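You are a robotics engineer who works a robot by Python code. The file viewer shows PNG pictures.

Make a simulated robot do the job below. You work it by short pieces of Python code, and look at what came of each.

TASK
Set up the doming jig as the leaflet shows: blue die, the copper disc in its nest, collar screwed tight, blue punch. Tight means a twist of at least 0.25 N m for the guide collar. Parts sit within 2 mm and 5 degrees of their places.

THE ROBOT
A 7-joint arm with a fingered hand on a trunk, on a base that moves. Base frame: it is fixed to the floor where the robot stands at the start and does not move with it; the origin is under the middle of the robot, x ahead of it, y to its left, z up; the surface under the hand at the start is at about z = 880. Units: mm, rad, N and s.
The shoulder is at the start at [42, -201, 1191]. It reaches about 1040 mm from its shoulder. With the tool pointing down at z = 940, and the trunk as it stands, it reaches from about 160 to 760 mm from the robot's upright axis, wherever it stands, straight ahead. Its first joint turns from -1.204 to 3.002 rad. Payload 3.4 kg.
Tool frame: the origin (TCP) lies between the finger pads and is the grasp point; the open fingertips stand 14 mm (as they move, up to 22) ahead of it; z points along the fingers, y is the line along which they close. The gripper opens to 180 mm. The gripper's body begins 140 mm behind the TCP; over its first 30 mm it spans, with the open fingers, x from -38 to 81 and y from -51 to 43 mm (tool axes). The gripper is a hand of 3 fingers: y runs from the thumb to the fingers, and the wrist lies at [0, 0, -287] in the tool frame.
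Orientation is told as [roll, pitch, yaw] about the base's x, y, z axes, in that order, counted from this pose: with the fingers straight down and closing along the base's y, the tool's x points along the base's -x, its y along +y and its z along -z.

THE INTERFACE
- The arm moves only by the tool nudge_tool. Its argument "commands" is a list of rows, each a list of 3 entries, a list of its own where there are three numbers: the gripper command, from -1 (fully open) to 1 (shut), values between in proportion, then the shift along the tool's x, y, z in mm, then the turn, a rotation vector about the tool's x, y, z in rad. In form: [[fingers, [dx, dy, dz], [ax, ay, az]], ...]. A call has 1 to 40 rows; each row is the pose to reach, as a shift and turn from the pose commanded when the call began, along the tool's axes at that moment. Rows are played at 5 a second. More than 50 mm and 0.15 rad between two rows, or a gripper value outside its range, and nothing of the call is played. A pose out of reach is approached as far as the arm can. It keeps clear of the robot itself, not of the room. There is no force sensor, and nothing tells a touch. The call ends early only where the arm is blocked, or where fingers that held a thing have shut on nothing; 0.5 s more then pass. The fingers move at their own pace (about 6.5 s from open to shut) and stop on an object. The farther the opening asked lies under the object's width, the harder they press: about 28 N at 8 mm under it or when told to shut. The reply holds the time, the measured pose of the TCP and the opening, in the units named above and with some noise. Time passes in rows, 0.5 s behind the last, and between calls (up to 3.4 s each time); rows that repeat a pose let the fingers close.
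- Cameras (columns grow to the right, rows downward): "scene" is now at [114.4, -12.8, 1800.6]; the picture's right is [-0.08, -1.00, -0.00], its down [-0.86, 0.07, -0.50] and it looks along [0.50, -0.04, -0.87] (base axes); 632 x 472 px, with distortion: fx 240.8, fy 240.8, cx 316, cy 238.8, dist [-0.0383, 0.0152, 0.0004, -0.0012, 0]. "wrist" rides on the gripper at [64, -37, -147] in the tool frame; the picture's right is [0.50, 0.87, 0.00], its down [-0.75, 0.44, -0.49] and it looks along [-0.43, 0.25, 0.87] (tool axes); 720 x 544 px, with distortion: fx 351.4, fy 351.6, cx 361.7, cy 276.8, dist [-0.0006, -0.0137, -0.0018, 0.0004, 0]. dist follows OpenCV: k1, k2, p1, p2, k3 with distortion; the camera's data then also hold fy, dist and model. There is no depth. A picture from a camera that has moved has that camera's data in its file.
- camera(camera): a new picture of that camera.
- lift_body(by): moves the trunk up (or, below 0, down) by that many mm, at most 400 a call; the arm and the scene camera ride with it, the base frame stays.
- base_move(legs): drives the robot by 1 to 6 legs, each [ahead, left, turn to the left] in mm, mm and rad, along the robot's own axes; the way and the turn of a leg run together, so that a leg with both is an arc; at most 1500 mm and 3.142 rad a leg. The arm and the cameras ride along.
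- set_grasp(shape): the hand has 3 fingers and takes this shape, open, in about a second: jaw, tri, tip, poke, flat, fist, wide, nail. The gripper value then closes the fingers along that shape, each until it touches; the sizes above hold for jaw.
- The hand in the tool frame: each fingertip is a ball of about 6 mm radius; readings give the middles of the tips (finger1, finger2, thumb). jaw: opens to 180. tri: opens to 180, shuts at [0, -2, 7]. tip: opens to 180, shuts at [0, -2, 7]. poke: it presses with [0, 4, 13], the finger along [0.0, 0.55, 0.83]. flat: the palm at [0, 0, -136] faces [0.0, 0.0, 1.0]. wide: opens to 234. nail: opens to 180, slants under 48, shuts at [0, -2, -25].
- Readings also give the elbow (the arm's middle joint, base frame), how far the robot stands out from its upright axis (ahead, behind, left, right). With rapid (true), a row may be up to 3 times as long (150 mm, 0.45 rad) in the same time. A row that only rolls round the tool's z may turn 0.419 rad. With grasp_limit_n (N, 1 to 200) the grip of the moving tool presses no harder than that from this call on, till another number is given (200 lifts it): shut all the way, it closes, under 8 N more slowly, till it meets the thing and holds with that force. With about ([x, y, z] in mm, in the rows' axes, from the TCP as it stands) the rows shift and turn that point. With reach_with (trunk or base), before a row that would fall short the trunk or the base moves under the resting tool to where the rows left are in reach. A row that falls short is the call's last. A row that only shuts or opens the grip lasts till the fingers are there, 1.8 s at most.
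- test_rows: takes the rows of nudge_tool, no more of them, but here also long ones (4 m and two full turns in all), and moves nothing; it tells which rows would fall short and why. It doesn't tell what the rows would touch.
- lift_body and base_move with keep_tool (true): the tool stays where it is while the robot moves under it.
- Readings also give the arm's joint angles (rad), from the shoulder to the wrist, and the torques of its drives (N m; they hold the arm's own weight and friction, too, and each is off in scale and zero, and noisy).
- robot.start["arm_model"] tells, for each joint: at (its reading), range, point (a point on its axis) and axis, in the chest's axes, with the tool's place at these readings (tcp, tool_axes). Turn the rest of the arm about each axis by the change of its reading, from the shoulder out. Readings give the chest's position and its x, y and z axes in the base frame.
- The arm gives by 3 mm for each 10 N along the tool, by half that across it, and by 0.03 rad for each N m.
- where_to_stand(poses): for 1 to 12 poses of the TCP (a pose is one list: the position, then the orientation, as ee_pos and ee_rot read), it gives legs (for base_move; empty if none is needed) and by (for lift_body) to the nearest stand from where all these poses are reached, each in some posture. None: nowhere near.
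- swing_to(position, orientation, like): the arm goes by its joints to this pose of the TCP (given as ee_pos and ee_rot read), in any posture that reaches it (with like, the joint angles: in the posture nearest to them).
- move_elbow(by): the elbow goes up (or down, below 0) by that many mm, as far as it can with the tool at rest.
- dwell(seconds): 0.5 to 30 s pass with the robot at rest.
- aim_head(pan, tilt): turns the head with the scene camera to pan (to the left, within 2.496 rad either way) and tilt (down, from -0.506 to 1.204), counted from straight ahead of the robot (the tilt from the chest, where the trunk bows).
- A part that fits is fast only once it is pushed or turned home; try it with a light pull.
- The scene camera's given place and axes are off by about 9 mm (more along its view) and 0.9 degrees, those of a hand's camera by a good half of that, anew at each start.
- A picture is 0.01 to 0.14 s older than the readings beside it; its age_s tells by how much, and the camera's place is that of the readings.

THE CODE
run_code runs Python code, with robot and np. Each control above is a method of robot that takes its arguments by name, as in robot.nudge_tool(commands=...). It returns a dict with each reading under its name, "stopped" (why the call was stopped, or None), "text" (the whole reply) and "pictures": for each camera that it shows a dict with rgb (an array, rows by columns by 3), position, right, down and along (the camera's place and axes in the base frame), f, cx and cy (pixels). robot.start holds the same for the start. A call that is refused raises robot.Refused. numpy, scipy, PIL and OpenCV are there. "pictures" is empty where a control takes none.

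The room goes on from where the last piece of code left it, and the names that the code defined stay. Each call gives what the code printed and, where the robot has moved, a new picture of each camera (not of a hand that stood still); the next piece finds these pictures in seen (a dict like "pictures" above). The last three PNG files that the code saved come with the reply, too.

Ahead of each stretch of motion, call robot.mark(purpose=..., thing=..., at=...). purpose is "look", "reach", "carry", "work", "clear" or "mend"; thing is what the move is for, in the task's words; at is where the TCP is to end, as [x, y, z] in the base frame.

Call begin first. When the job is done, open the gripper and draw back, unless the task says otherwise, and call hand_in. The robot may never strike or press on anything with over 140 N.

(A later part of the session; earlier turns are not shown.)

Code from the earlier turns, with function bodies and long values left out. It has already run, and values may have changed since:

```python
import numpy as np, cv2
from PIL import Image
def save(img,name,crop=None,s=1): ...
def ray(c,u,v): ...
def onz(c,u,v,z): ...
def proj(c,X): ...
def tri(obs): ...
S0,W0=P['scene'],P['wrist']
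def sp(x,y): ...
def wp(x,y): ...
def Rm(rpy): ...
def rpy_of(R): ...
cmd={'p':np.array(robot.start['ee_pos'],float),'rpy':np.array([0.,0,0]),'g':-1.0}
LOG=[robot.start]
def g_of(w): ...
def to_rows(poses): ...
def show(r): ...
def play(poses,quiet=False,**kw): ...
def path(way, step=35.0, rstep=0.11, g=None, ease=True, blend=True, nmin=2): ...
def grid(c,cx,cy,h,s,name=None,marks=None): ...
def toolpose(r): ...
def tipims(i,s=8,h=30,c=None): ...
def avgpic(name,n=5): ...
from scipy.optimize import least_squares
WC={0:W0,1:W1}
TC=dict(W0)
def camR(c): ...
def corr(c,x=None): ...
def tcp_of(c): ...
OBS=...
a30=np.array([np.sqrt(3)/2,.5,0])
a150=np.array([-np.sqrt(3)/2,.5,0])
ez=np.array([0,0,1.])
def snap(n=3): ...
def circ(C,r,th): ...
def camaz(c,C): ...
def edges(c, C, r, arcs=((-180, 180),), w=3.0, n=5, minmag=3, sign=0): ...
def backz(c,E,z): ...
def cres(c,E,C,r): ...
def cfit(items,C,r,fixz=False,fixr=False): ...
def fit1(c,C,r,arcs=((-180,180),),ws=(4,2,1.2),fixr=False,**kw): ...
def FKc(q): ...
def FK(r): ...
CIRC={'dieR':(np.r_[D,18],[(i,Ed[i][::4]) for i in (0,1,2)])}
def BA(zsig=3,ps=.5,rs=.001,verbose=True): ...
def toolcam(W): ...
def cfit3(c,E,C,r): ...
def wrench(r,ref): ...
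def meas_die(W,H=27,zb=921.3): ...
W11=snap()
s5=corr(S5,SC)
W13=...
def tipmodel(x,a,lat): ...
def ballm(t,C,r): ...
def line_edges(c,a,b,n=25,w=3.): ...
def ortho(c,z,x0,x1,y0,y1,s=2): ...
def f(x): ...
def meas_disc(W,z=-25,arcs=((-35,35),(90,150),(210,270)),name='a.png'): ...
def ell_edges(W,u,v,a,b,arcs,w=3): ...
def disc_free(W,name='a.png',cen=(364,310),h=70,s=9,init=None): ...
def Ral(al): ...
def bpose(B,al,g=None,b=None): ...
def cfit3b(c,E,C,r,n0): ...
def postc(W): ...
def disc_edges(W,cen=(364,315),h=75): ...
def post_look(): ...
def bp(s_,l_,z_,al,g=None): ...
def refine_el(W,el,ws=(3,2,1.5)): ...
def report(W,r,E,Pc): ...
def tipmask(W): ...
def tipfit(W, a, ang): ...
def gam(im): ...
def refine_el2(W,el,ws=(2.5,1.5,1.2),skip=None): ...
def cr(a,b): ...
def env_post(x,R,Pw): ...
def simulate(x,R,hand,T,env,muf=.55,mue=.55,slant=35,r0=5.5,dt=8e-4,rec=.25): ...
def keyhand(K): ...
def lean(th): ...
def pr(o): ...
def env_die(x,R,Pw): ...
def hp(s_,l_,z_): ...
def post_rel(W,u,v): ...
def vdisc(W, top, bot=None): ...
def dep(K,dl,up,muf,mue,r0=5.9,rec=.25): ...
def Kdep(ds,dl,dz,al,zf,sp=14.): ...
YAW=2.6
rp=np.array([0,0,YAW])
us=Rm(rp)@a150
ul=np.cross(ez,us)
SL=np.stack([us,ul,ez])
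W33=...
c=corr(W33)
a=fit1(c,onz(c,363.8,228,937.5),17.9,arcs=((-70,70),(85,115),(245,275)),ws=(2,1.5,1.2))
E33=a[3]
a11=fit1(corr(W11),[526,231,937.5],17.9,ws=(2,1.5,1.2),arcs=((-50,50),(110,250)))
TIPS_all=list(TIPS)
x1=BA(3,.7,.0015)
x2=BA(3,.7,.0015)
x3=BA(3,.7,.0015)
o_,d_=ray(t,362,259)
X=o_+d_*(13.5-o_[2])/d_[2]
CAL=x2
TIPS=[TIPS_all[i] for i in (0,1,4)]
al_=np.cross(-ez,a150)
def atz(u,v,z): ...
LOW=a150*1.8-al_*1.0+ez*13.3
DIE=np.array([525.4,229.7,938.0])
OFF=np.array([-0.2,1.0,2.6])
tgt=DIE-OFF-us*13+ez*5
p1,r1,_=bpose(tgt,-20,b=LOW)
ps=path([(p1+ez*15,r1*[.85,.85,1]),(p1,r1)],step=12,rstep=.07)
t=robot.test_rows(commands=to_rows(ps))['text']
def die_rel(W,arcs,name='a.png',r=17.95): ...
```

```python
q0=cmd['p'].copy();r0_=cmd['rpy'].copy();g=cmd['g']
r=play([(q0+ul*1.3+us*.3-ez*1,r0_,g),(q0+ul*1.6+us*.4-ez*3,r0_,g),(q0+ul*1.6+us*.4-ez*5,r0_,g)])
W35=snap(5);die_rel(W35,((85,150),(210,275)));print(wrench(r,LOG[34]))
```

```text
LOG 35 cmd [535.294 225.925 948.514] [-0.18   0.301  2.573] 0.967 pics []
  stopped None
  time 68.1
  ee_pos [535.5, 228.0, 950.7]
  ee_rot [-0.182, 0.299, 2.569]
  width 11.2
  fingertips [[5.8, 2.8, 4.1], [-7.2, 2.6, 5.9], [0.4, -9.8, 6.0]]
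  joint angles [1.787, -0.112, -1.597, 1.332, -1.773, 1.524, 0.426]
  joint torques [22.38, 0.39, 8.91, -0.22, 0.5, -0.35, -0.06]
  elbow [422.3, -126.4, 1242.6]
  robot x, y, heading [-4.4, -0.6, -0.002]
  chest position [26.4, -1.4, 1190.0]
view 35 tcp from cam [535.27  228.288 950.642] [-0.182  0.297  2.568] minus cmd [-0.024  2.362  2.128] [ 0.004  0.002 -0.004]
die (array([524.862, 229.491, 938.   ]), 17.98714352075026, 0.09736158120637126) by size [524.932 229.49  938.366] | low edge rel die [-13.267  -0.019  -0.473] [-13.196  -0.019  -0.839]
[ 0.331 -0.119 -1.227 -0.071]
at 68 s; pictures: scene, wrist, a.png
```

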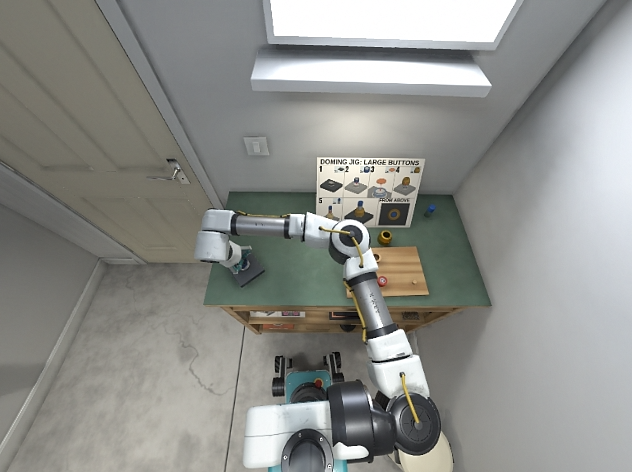

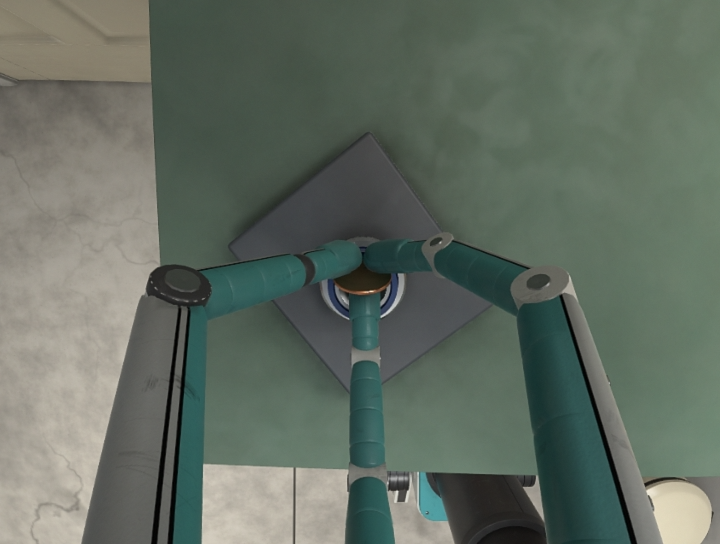

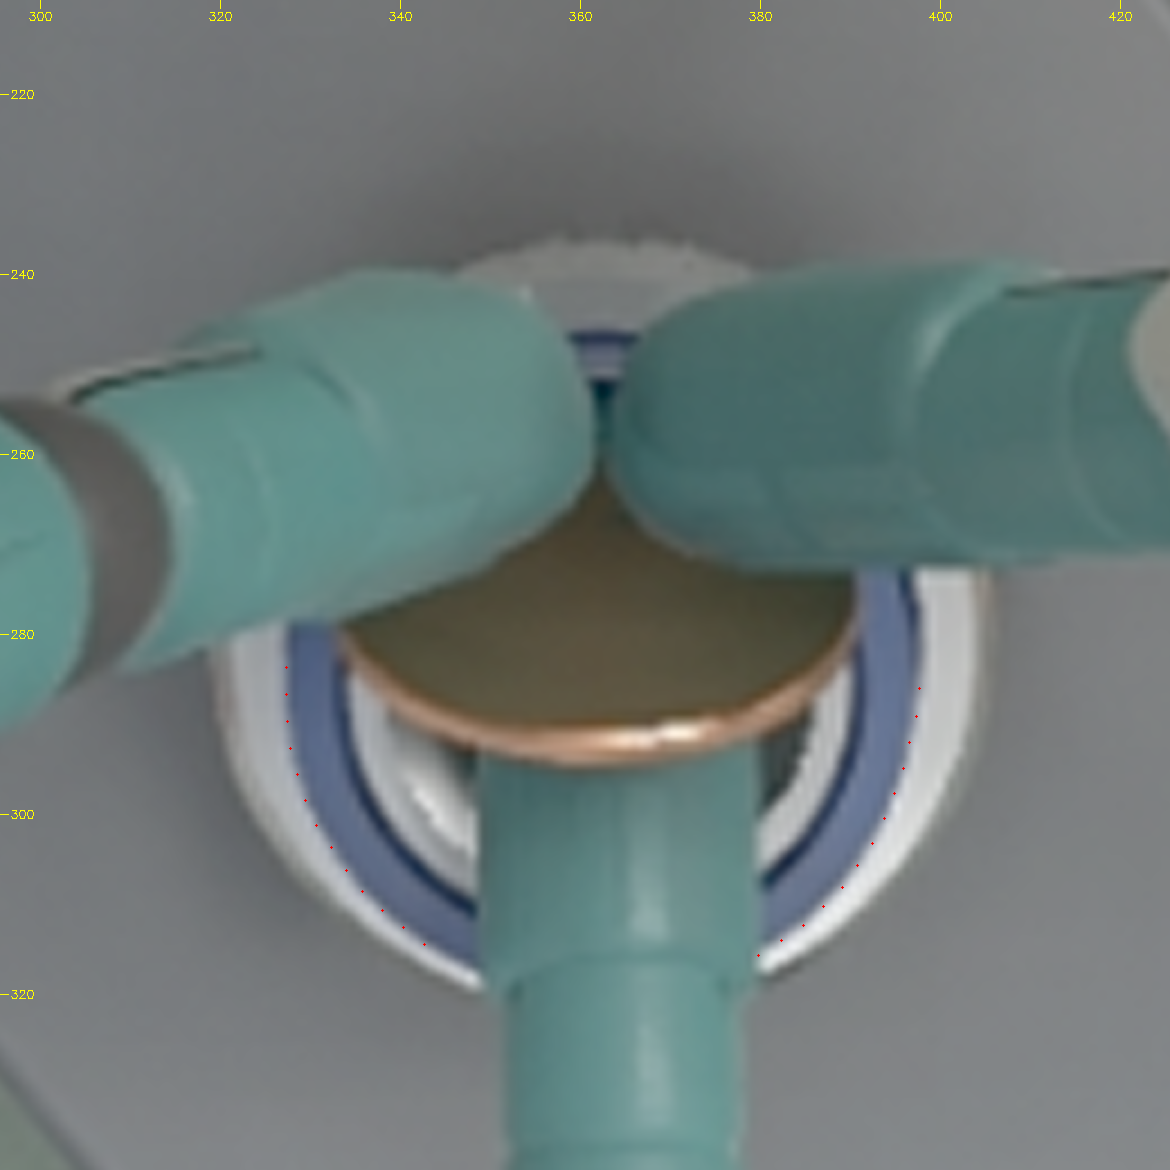

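```python
q1=cmd['p']+us*.35-ez*.6
r=play([(q1,r0_,cmd['g']),(q1+ez*.05,r0_,g_of(15)),(q1+ez*1.0,r0_,g_of(18.3)),(q1+ez*2.2,r0_,g_of(21.6))])
W36=snap(5);die_rel(W36,((85,150),(210,275)));print(wrench(r,LOG[34]))
```

```text
LOG 36 cmd [534.944 225.931 950.114] [-0.18   0.301  2.573] 0.76 pics []
  stopped None
  time 69.5
  ee_pos [533.8, 228.1, 951.1]
  ee_rot [-0.182, 0.299, 2.569]
  width 22.2
  fingertips [[15.1, 8.7, 7.3], [-15.8, 9.0, 7.1], [-0.3, -16.5, 7.2]]
  joint angles [1.789, -0.112, -1.597, 1.333, -1.772, 1.524, 0.426]
  joint torques [23.31, 0.12, 9.44, -1.07, 0.63, -0.11, -0.09]
  elbow [418.6, -127.5, 1246.3]
  robot x, y, heading [-4.4, -0.6, -0.002]
  chest position [26.4, -1.3, 1190.0]
view 36 tcp from cam [534.429 228.17  951.724] [-0.183  0.298  2.568] minus cmd [-0.515  2.238  1.61 ] [ 0.004  0.001 -0.004]
die (array([524.641, 229.178, 938.   ]), 17.984586989987054, 0.09328054770086233) by size [524.705 229.177 938.343] | low edge rel die [-12.656  -0.21    0.612] [-12.591  -0.21    0.269]
[ 0.867  0.652 -3.289 -0.056]
at 70 s; pictures: scene, wrist, a.png
```

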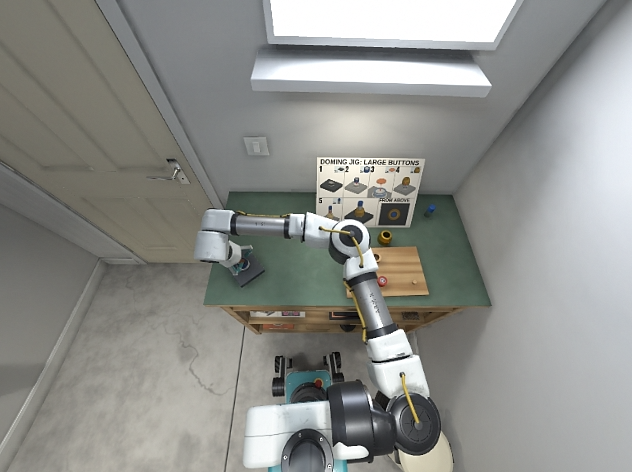

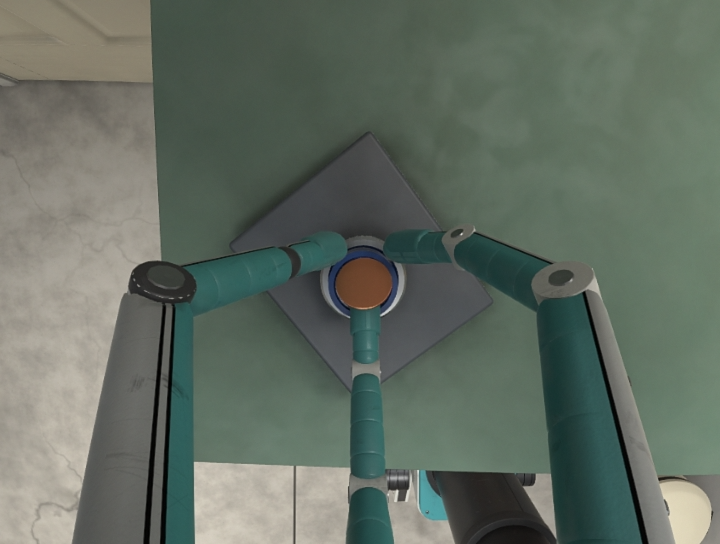

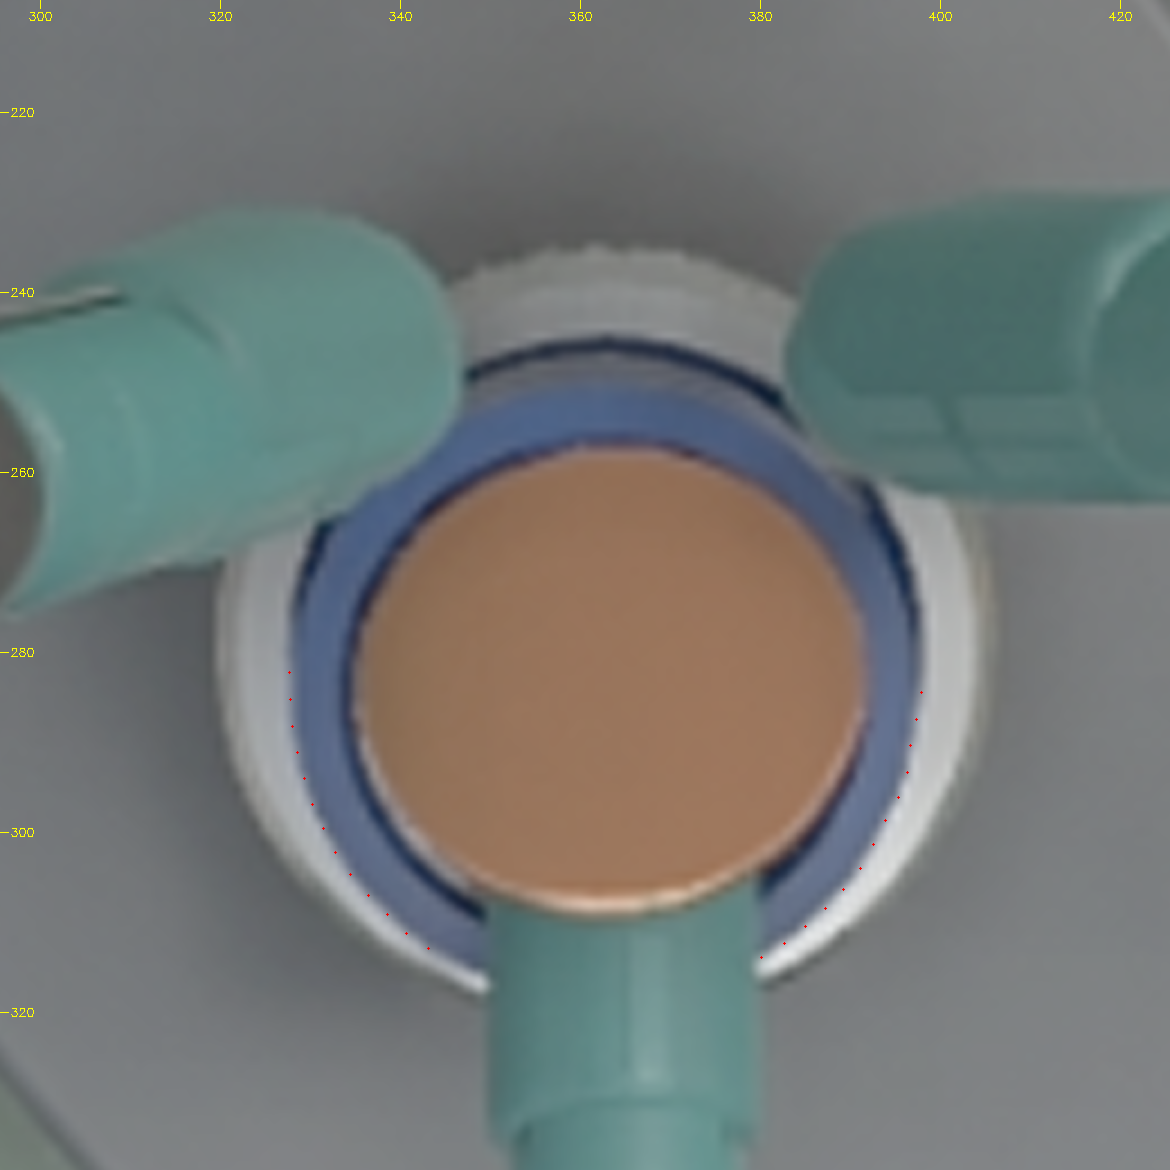

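```python
p,R=tcp_of(W36);Dv=np.array([524.7,229.18,938.34]);bb=a150*17.6+ez*7.2
print('ball2',SL@(p+R@bb-Dv));b_now=SL@(p+R@bb-Dv)
O=cmd['p']+Rm(cmd['rpy'])@bb-SL.T@b_now
rows=[(5.2,2.8,17.5,16.8),(7,5.5,15,19.2),(9.3,8.2,12.5,21.2),(12,10.3,10,23.8),(14.3,10.3,7.5,26.2),(16.6,9.4,5,28.6),(18.8,8.2,2.5,31),(21,7.4,0.5,33.3),(23.5,7.2,0,35.8)]
r=play([bpose(O+us*s_+ul*.4+ez*z_,-al,g_of(2*(R_-6)),a150*max(R_,17.6)+ez*7.2) for s_,z_,al,R_ in rows])
W37=snap(5);die_rel(W37,((-40,40),(85,275)))
```

```text
ball2 [4.34  0.732 0.609]
LOG 37 cmd [537.514 226.217 951.119] [0.  0.  2.6] 0.338 pics []
  stopped None
  time 71.9
  ee_pos [536.9, 229.6, 953.0]
  ee_rot [-0.001, -0.001, 2.598]
  width 58.6
  fingertips [[30.6, 17.6, 6.3], [-30.7, 18.5, 8.0], [0.0, -36.1, 7.9]]
  joint angles [1.709, -0.164, -1.515, 0.976, -1.548, 1.641, 0.115]
  joint torques [24.45, -1.3, 7.92, -0.09, 0.91, -0.12, -0.12]
  elbow [415.4, -104.7, 1217.5]
  robot x, y, heading [-4.4, -0.6, -0.002]
  chest position [26.7, -1.3, 1190.0]
view 37 tcp from cam [536.986 229.477 952.568] [-0.002 -0.001  2.596] minus cmd [-0.528  3.26   1.449] [ 0.002 -0.    -0.004]
die (array([525.265, 229.402, 938.   ]), 17.90937093146785, 0.10750278016934053) by size [525.06  229.402 937.634] | low edge rel die [-9.928 -1.317  1.269] [-10.132  -1.321   1.635]
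at 72 s; pictures: scene, wrist, a.png
```

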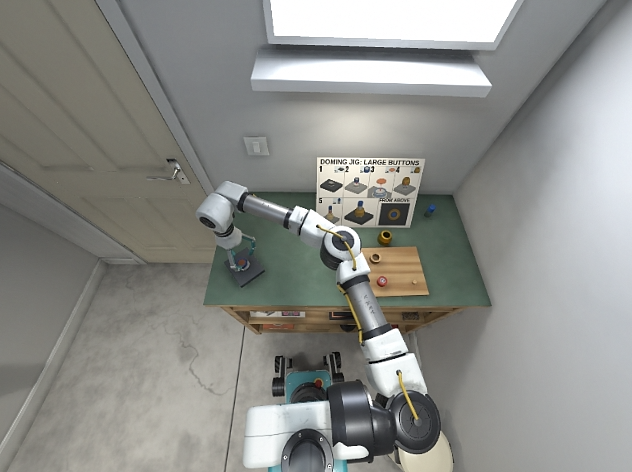

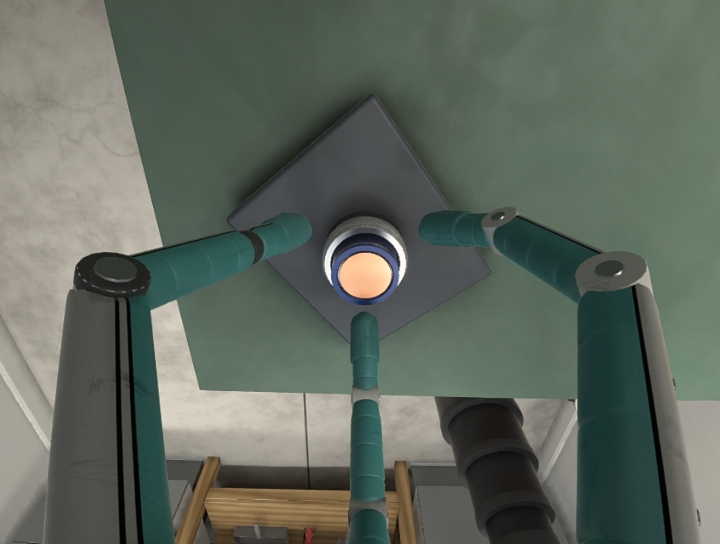

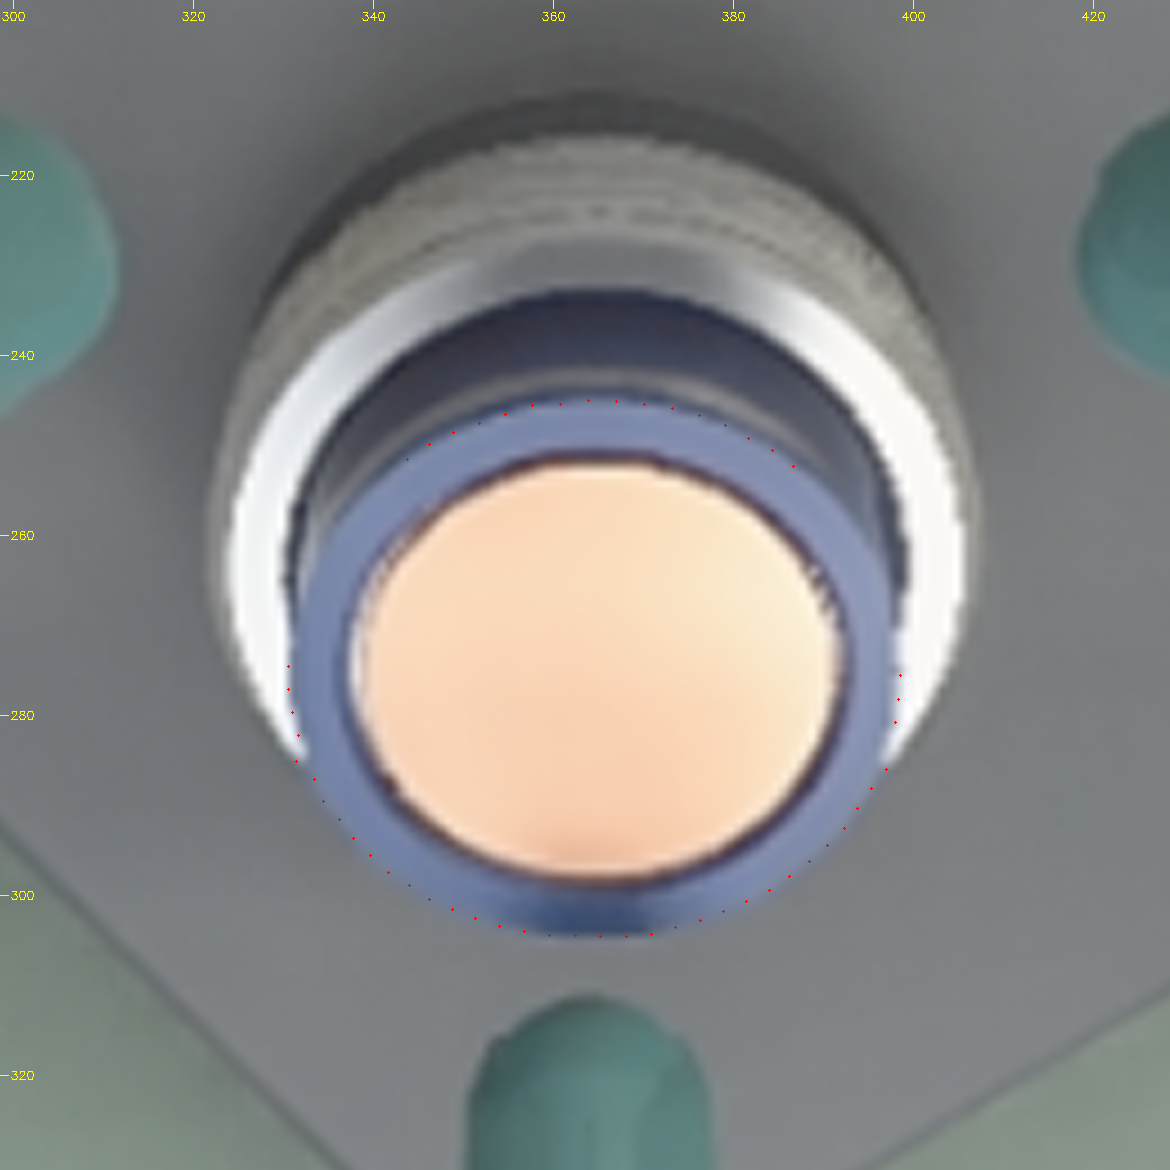

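```python
E=refine_el(W37,((365,275),(53,46),0));x,e=cfit3b(corr(W37),E,DIE,14.03,[0,0]);print('disc',x,e,'rel die',x[:3]-[525.06,229.4,937.63])
c0=corr(W0);c13=corr(W13)
Image.fromarray(gam(np.hstack([grid(W0,108,157,45,8),grid(W13,45,90,72,5)]))).save('a.png')
print('leaflet foot L',onz(c0,*wp(796,465),881),'pt',onz(c0,0,145,881), onz(c0,95,194,881))
print('5b',tri([(corr(WC[i]),u,v) for i,u,v in OBS['5b']]),'T',tri([(corr(WC[i]),u,v) for i,u,v in OBS['T']]))
```

```text
disc [524.749 229.32  936.575  -0.037   0.002] 0.0737829769515308 rel die [-0.311 -0.08  -1.055]
leaflet foot L [704.858 -70.332 881.   ] pt [ 682.897 -485.151  881.   ] [ 687.621 -378.813  881.   ]
5b (array([ 767.728,  -84.817, 1005.407]), [0.5, 0.5]) T (array([ 697.529, -179.454,  892.357]), [0.7, 0.7, 0.1])
at 72 s; pictures: a.png
```

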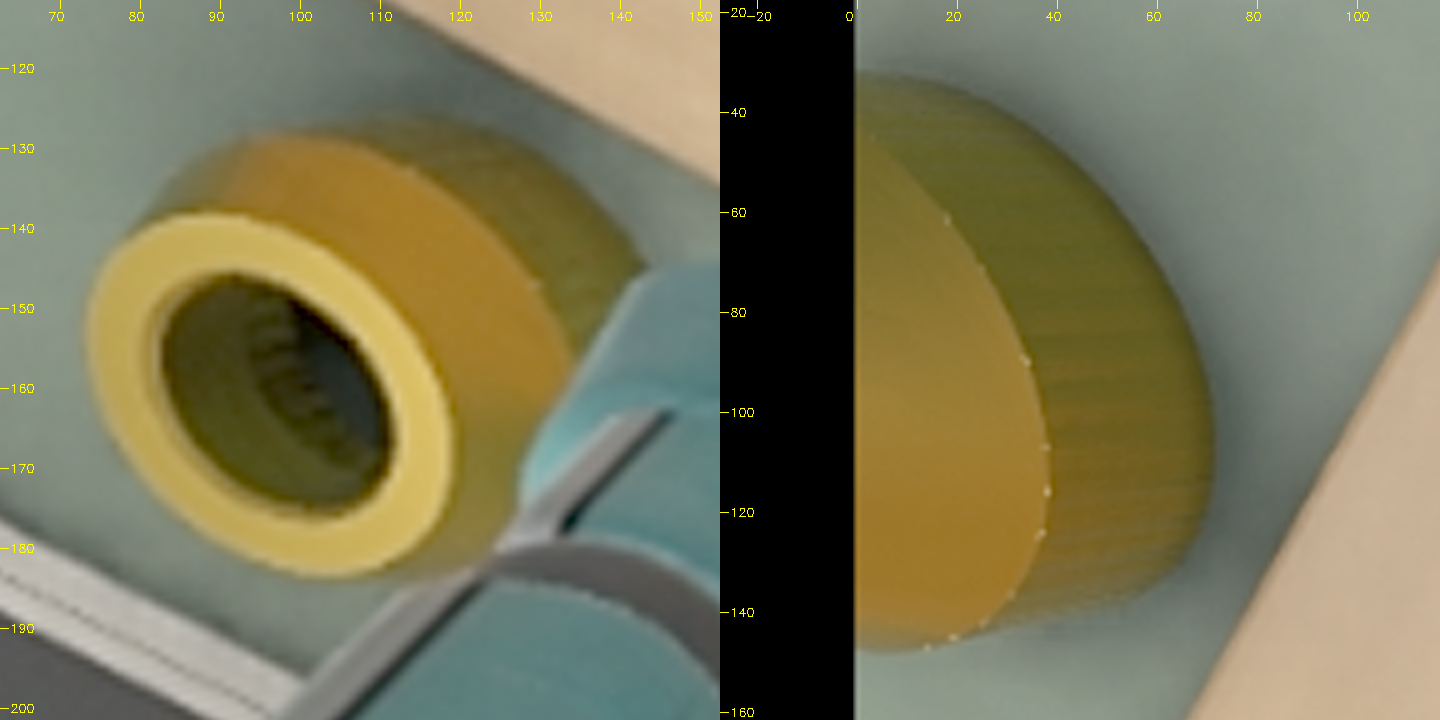

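```python
top0=np.array([(73.2,152),(76,143),(88,138),(100,141),(112,151),(119,165),(116,178),(104,183.7),(90,179.5),(78,167)])
in0=np.array([(80.3,155),(83,147),(91,144),(101,147),(109,155),(112.3,165),(110,173),(102,176.5),(92,173.5),(83.5,165)])
sh0=np.array([(92,129),(102,128.5),(114,132.7),(123,139.5),(129.5,147),(134,155.5)])
bo0=np.array([(116,126),(125,128.3),(133,133.5),(140,140.5),(143,144.5)])
sh13=np.array([(18,61.5),(25.5,71.5),(33.8,89.5),(38,107),(38.3,116),(37,124),(31.5,136.3),(19.5,145),(14,147)])
bo13=np.array([(2,32),(20,34.5),(40,47),(57,66),(68,88),(71.5,106),(69,123)])
def f(x):
    return np.concatenate([cres(c0,top0,np.r_[x[:2],x[2]],x[3]),cres(c0,in0,np.r_[x[:2],x[2]],x[7]),cres(c0,sh0,np.r_[x[:2],x[4]],x[5]),cres(c13,sh13,np.r_[x[:2],x[4]],x[5]),cres(c0,bo0,np.r_[x[:2],x[6]],x[5]),cres(c13,bo13,np.r_[x[:2],x[6]],x[5]),[(x[6]-882)/2]])
s=least_squares(f,[620,-355,932,22,906,30,881,15]);print(s.x,np.std(s.fun))
# knuckle place in the tool frame
for nm,uv in (('w79',(635,265)),('w58',(608,269)),('w34',(576,274))):
    print(nm,least_squares(lambda x:proj(corr(TC),a30*x[0]+ez*x[1]-np.cross(ez,a30)*9)[0]-uv,[60,-60]).x)
print(robot.where_to_stand(poses=[[742,-588,960,0,0,0.5]]))
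print(robot.where_to_stand(poses=[[742,-588,960,0,0,0.5],[525,230,1040,0,0,0.5]]))
```

```text
[ 622.136 -359.577  927.719   22.132  907.432   28.823  882.178   15.679] 0.8817102602011995
w79 [ 71.365 -80.071]
w58 [ 67.044 -77.765]
w34 [ 61.443 -74.896]
{'stopped': None, 'text': 'legs: [[75.0, -75.0, 0.0], [0.0, 0.0, 0.262]]\nby: -100.0', 'legs': [[75.0, -75.0, 0.0], [0.0, 0.0, 0.262]], 'by': -100.0, 'pictures': {}}
{'stopped': None, 'text': 'legs: [[75.0, -75.0, 0.0], [0.0, 0.0, 0.262]]\nby: 0.0', 'legs': [[75.0, -75.0, 0.0], [0.0, 0.0, 0.262]], 'by': 0.0, 'pictures': {}}
at 72 s; pictures: scene, wrist
```

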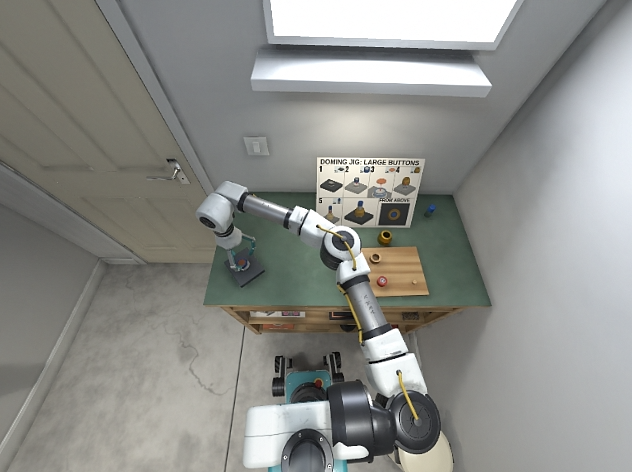

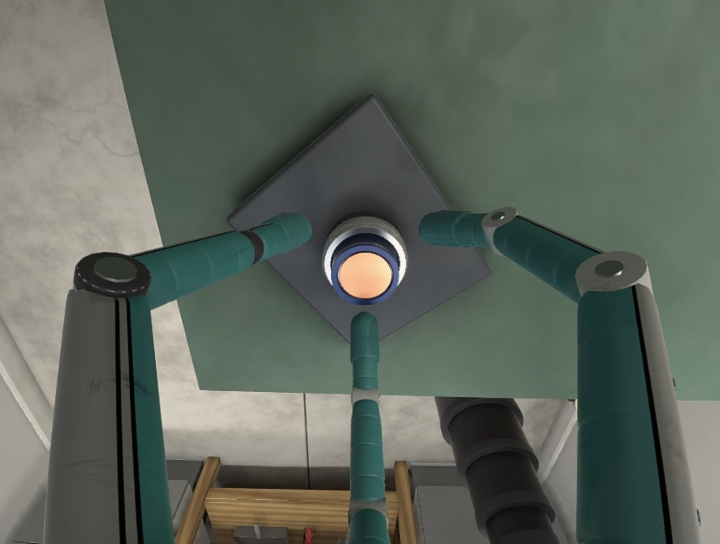

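```python
robot.mark(purpose='reach',thing='guide collar',at=[622,-360,906])
ps=path([([538,226,1015],[0,0,2.65]),([580,-60,1045],[0,0,3.4]),([618,-335,1030],[0,0,4.2]),([622.5,-362,965],[0,0,4.3])],step=36,g=g_of(76))
t=robot.test_rows(commands=to_rows(ps))['text'];print(len(ps),t)
if t.startswith('every'):
    r=play(ps,grasp_limit_n=200);W38=snap(4);grid(gam(W38['rgb']),364,230,70,8,'a.png')
```

```text
21 every row is in reach
fingertips at the last pose, as now bent (base frame): [[651.0, -339.0, 960.0], [626.0, -396.0, 959.0], [589.0, -346.0, 960.0]]
LOG 38 cmd [ 622.5 -362.   965. ] [0.  0.  4.3] 0.156 pics []
  stopped None
  time 77.2
  ee_pos [621.0, -360.2, 967.5]
  ee_rot [-0.002, -0.004, -1.986]
  width 75.2
  fingertips [[37.8, 21.6, 6.9], [-38.0, 21.8, 7.5], [0.4, -44.3, 7.1]]
  joint angles [1.709, 0.946, -1.485, 1.258, -1.585, 1.712, -2.416]
  joint torques [22.29, -3.06, 8.99, 0.47, 0.93, -0.11, 0.06]
  elbow [293.3, -496.0, 1210.0]
  robot x, y, heading [-4.4, -0.6, -0.002]
  chest position [26.8, -6.5, 1191.4]
view 38 tcp from cam [ 621.224 -359.839  965.588] [ 0.    -0.003 -1.984] minus cmd [-1.276  2.161  0.588] [-0.003  0.001 -0.001]
at 77 s; pictures: scene, wrist, a.png
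```

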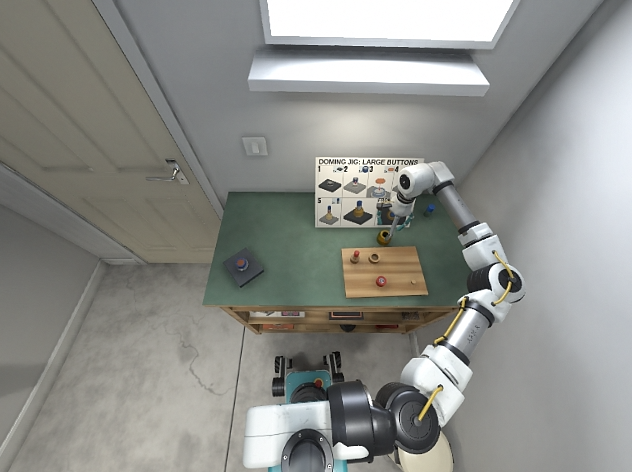

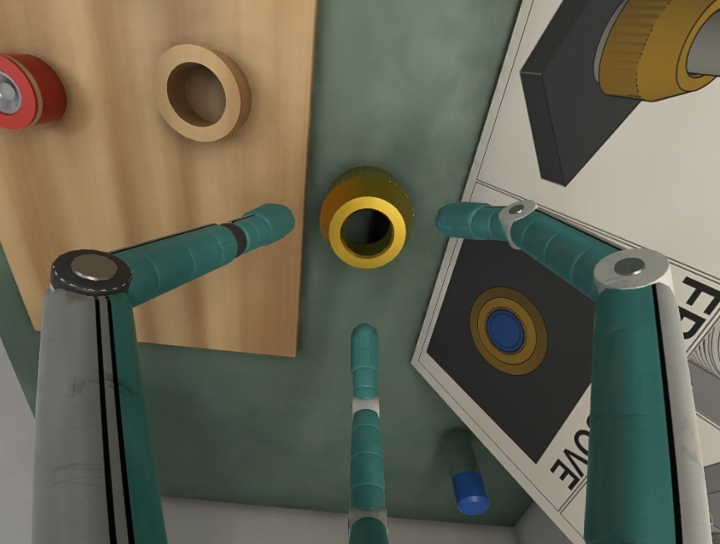

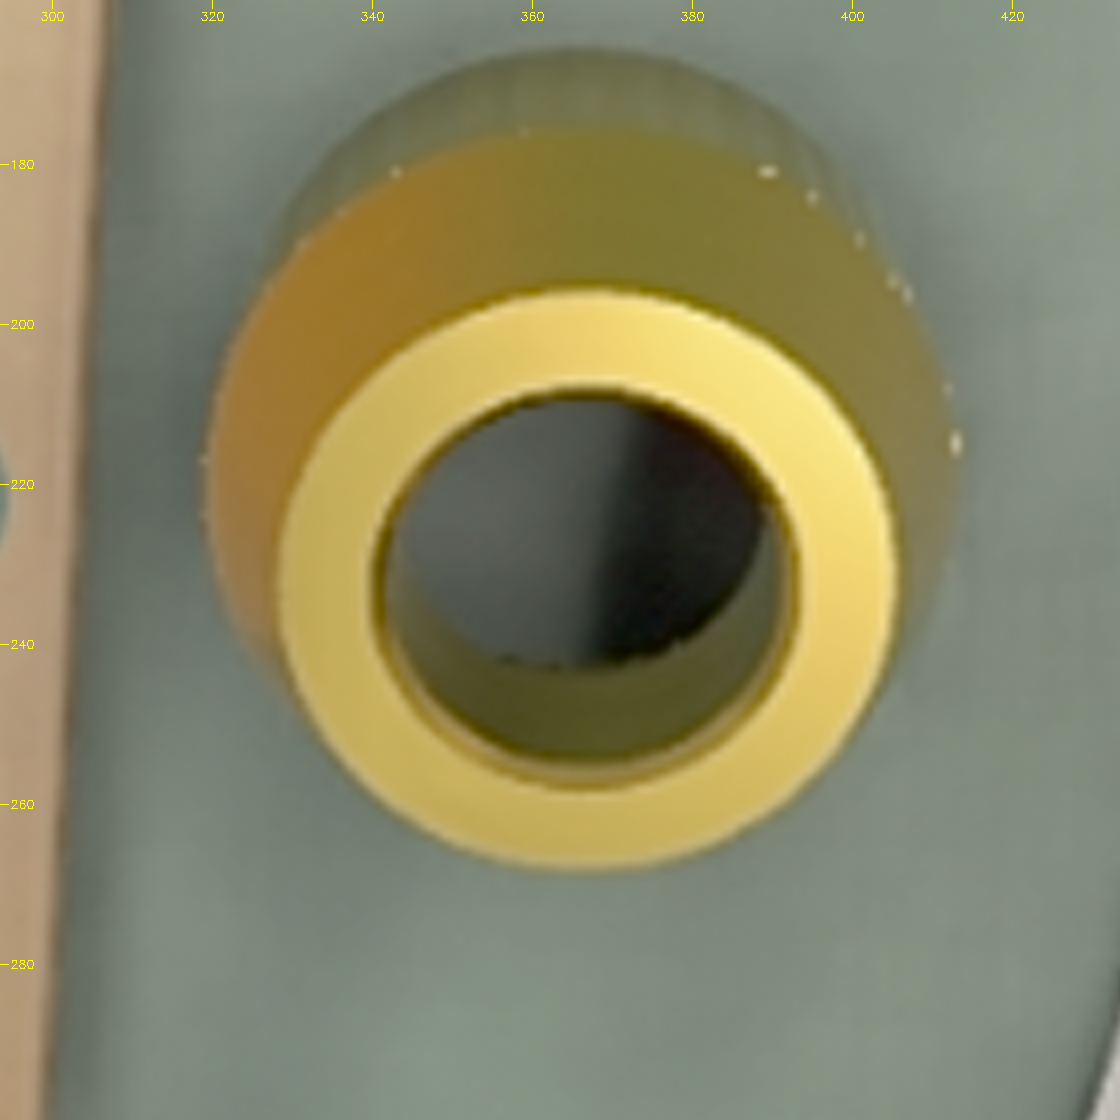

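```python
c38=corr(W38)
top38=fit1(c38,onz(c38,367,232,928),22,ws=(3,1.5,1.2))[3];in38=fit1(c38,onz(c38,367,233,928),15.3,ws=(2,1.5,1.2),sign=1)[3]
sh38=np.array([(319,217),(320,210),(327,195),(331,190),(343,181),(359,175.8),(372,175.5),(389.5,181),(395,184),(401,189.3),(407,196.3),(412,208),(413,215),(319,224)])
bo38=np.array([(334,180),(345,171),(356,166.7),(366,165.3),(378,167),(390,173),(398,181)])
lo38=np.array([(356,242),(366,243),(378,240),(386,232)])
def f2(x): return np.concatenate([f(x)*.5,cres(c38,top38[::4],np.r_[x[8:10],x[2]],x[3]),cres(c38,in38[::4],np.r_[x[8:10],x[2]],x[7]),cres(c38,sh38,np.r_[x[8:10],x[4]],x[5]),cres(c38,bo38,np.r_[x[8:10],x[6]],x[5]),(x[8:10]-x[:2])/2])
s=least_squares(f2,[622,-359,928,22,906,29,881,15,622,-359]);print(s.x,np.std(s.fun));CO=s.x
for z in (902,905,908): print(z,np.linalg.norm(backz(c38,lo38,z)[:,:2]-CO[8:10],axis=1), np.linalg.norm(onz(c38,366.5,254.7,CO[2]-1.3)[:2]-CO[8:10]))
S38=avgpic('scene',4)
print('punch top',tri([(c38,473.5,505.5),(s5,305+893/7-.5,150+400/7-.5)]),'foot',onz(c38,460,429,881))
Image.fromarray(gam(np.hstack([grid(W38,465,470,60,6),grid(W38,650,60,72,5)]))).save('a.png')
```

```text
[ 622.168 -359.855  926.325   21.857  907.604   28.765  882.467   15.39
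  622.89  -357.9  ] 0.3963666433344638
902 [16.788 16.22  16.139 15.417] 13.50069520888286
905 [15.559 14.888 14.927 14.566] 13.50069520888286
908 [14.348 13.556 13.734 13.775] 13.50069520888286
punch top (array([ 744.61 , -591.504,  947.689]), [2.9, 2.9]) foot [ 742.552 -575.577  881.   ]
at 77 s; pictures: a.png
```

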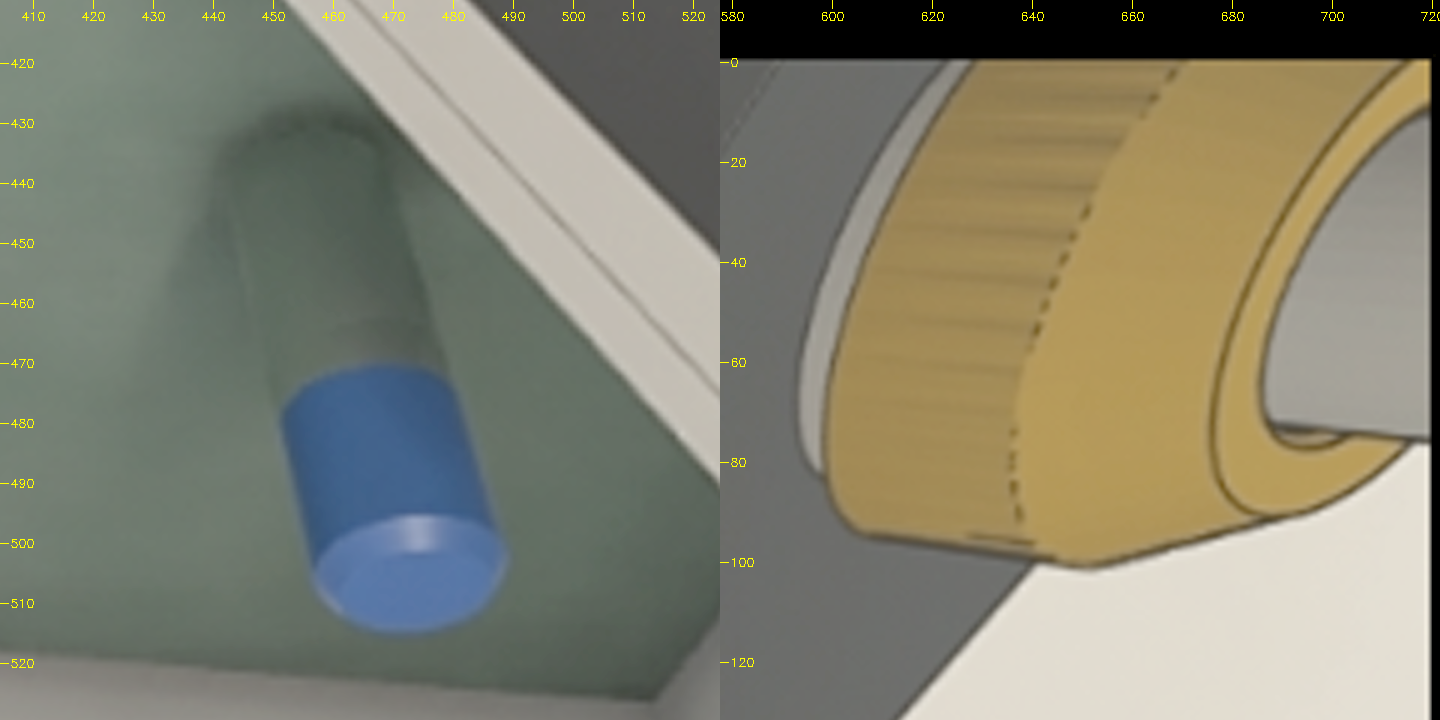

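```python
def meas_collar(W,zrel=20.5,name='a.png',arcs=((-180,180),),cen=(364,262)):
    c=corr(W);p,R=tcp_of(W)
    a=fit1(c,p+ez*zrel,21.9,ws=(5,2.5,1.5,1.2),arcs=arcs,sign=-1)
    x,e=cfit3(c,a[3],a[0],21.9);print('collar top',x[:3],'tilt',x[3:],round(e,3),'rel tcp',x[:3]-p,'in tool',R.T@(x[:3]-p))
    if name: grid(gam(W['rgb']),*cen,90,6,name,marks=a[3])
    return x
r=play(path([([624,-360.3,935],[0.002,0,4.3]),([624.1,-360.2,904],[0.002,0,4.3])],step=14,g=g_of(69)))
W39=snap();x=meas_collar(W39,name='b.png');p,R=tcp_of(W39)
if np.linalg.norm((x[:3]-p)[:2])<3:
    d=(x[:3]-p)*[1,1,0]
    q=cmd['p']+(d if np.linalg.norm(d)>.7 else 0)
    r=play([(q,cmd['rpy'],g_of(62)),(q,cmd['rpy'],1.0)],grasp_limit_n=20)
    W40=snap();meas_collar(W40)
```

```text
LOG 39 cmd [ 624.1 -360.2  904. ] [0.002 0.    4.3  ] 0.233 pics []
  stopped None
  time 79.1
  ee_pos [624.3, -356.9, 906.6]
  ee_rot [-0.002, -0.004, -1.986]
  width 67.3
  fingertips [[34.8, 20.2, 7.9], [-35.1, 20.2, 6.3], [-0.2, -39.7, 8.3]]
  joint angles [1.627, 0.942, -1.524, 1.26, -1.599, 1.6, -2.412]
  joint torques [21.57, -0.85, 8.58, 0.73, 0.89, -0.25, -0.03]
  elbow [294.5, -496.3, 1186.9]
  robot x, y, heading [-4.4, -0.6, -0.002]
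  chest position [25.8, -5.9, 1193.4]
view 39 tcp from cam [ 624.385 -358.03   907.336] [-0.    -0.002 -1.982] minus cmd [0.285 2.17  3.336] [-0.001  0.003  0.001]
collar top [ 622.523 -359.627  926.811] tilt [0.007 0.   ] 0.037 rel tcp [-1.862 -1.597 19.475] in tool [ -2.254  -1.076 -19.469]
LOG 40 cmd [ 622.238 -361.797  904.   ] [0.002 0.    4.3  ] 1.0 pics []
  stopped None
  time 80.2
  ee_pos [622.8, -358.8, 905.5]
  ee_rot [-0.001, -0.002, -1.984]
  width 54.0
  fingertips [[26.1, 16.2, 6.5], [-27.6, 17.3, 5.8], [0.1, -32.3, 6.5]]
  joint angles [1.625, 0.949, -1.524, 1.269, -1.599, 1.599, -2.412]
  joint torques [21.9, -1.25, 9.3, 0.83, 0.88, -0.33, 0.01]
  elbow [292.7, -496.4, 1188.7]
  robot x, y, heading [-4.4, -0.6, -0.002]
  chest position [25.7, -6.0, 1193.4]
view 40 tcp from cam [ 623.353 -359.874  906.163] [ 0.    -0.004 -1.981] minus cmd [1.115 1.923 2.163] [-0.003  0.003  0.002]
collar top [ 623.678 -359.572  926.53 ] tilt [0.005 0.002] 0.038 rel tcp [ 0.325  0.302 20.368] in tool [  0.327   0.184 -20.369]
at 80 s; pictures: scene, wrist, b.png, a.png
```

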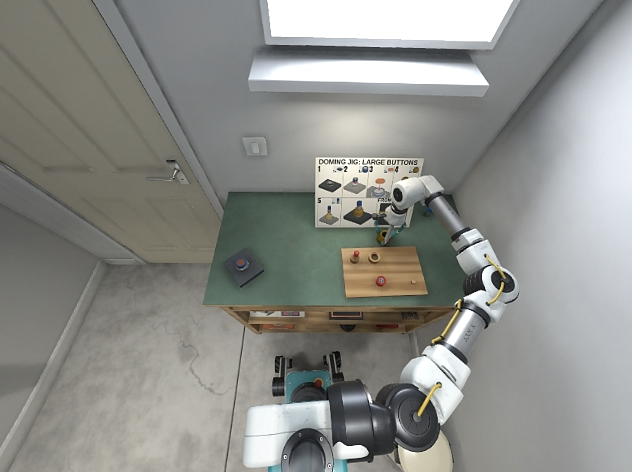

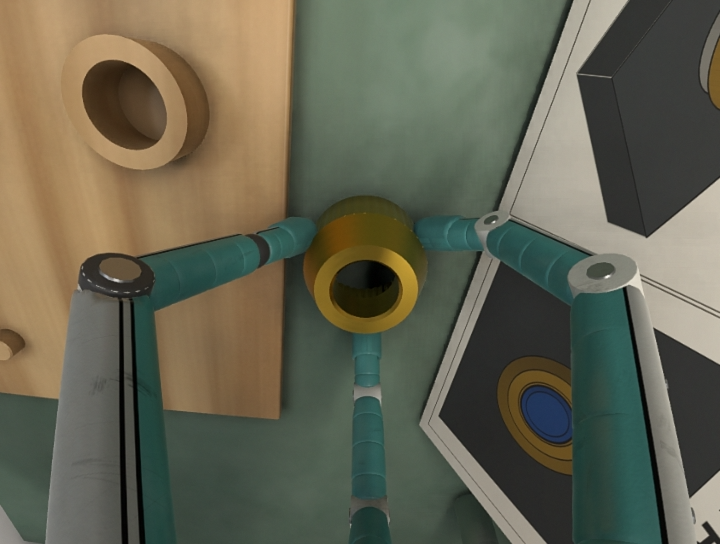

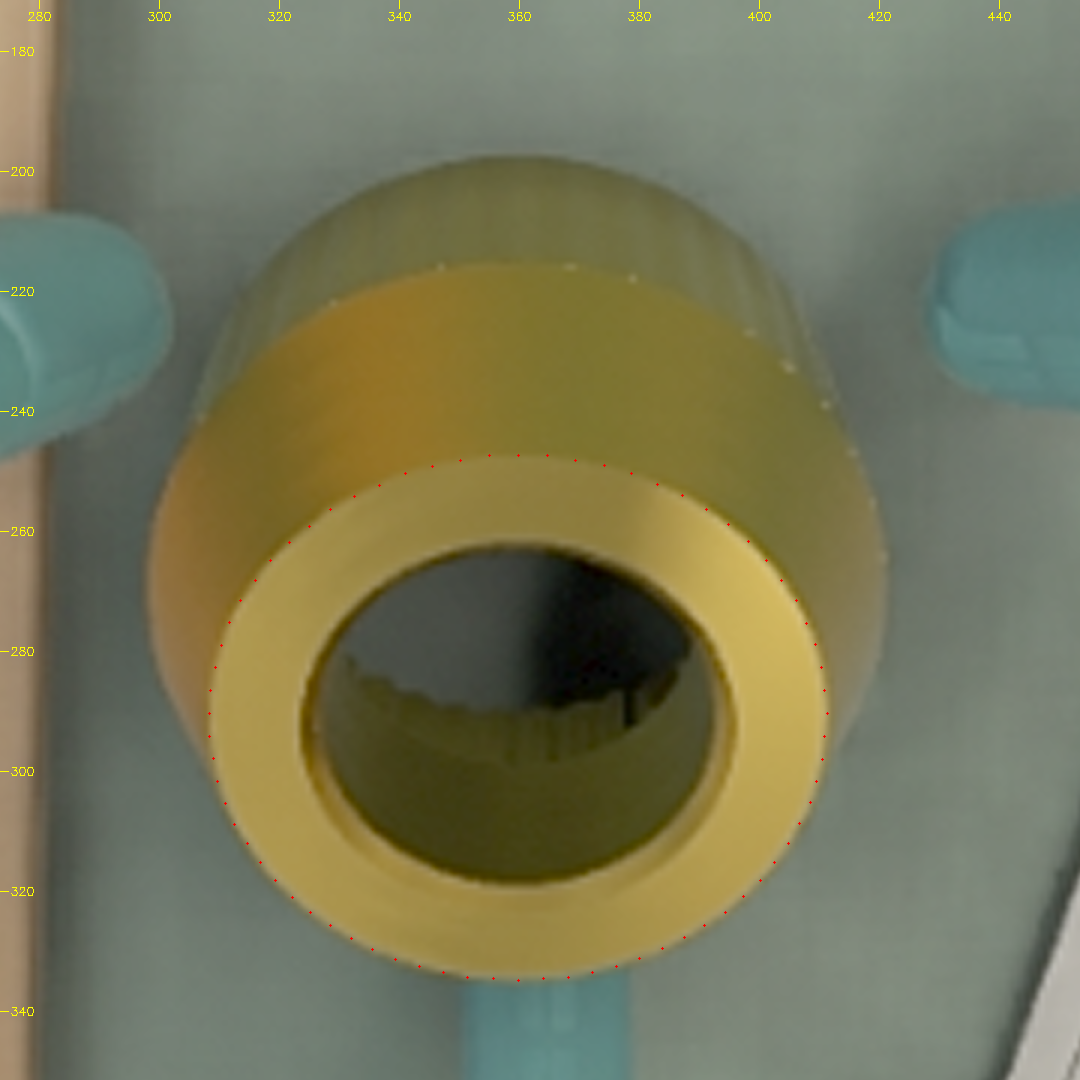

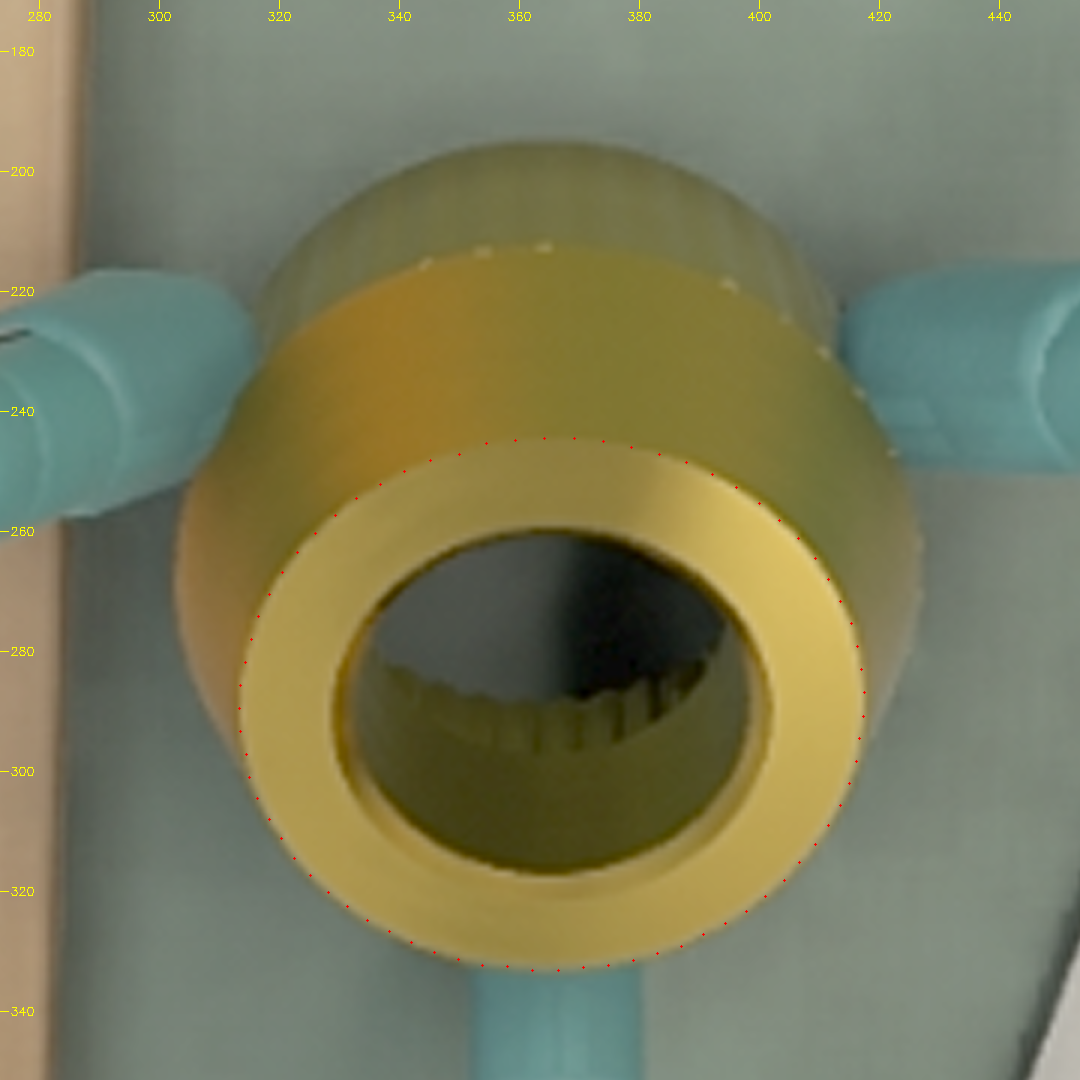

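```python
robot.mark(purpose='carry',thing='guide collar',at=[525,230,946])
ps=path([([620,-360,1010],[0,0,4.33]),([590,-240,1045],[0,0,4.65]),([550,170,1045],[0,0,5.4]),([541,221,1015],[0,0,5.5])],step=34)
t=robot.test_rows(commands=to_rows(ps))['text'];print(len(ps),t)
if t.startswith('every'):
    r=play(ps);W41=snap(4);meas_collar(W41,cen=(364,235))
```

```text
23 every row is in reach
fingertips at the last pose, as now bent (base frame): [[533.0, 253.0, 1010.0], [572.0, 216.0, 1011.0], [518.0, 200.0, 1011.0]]
LOG 41 cmd [ 541.  221. 1015.] [0.  0.  5.5] 1.0 pics []
  stopped None
  time 86.3
  ee_pos [540.9, 222.6, 1017.6]
  ee_rot [0.001, -0.001, -0.782]
  width 54.4
  fingertips [[27.4, 17.0, 6.6], [-27.6, 17.3, 5.8], [0.1, -32.3, 6.5]]
  joint angles [1.796, -0.162, -1.471, 0.942, -1.497, 1.716, -2.812]
  joint torques [26.18, 1.29, 9.2, -0.94, 1.04, -0.22, -0.07]
  elbow [410.7, -107.4, 1250.9]
  robot x, y, heading [-4.4, -0.6, -0.002]
  chest position [26.3, -1.2, 1192.5]
view 41 tcp from cam [ 541.09   223.103 1018.143] [ 0.003 -0.    -0.784] minus cmd [0.09  2.103 3.143] [ 0.002 -0.003 -0.   ]
collar top [ 541.19   223.714 1038.335] tilt [0.008 0.009] 0.043 rel tcp [ 0.1    0.611 20.193] in tool [  0.354   0.569 -20.191]
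at 86 s; pictures: scene, wrist, a.png
```

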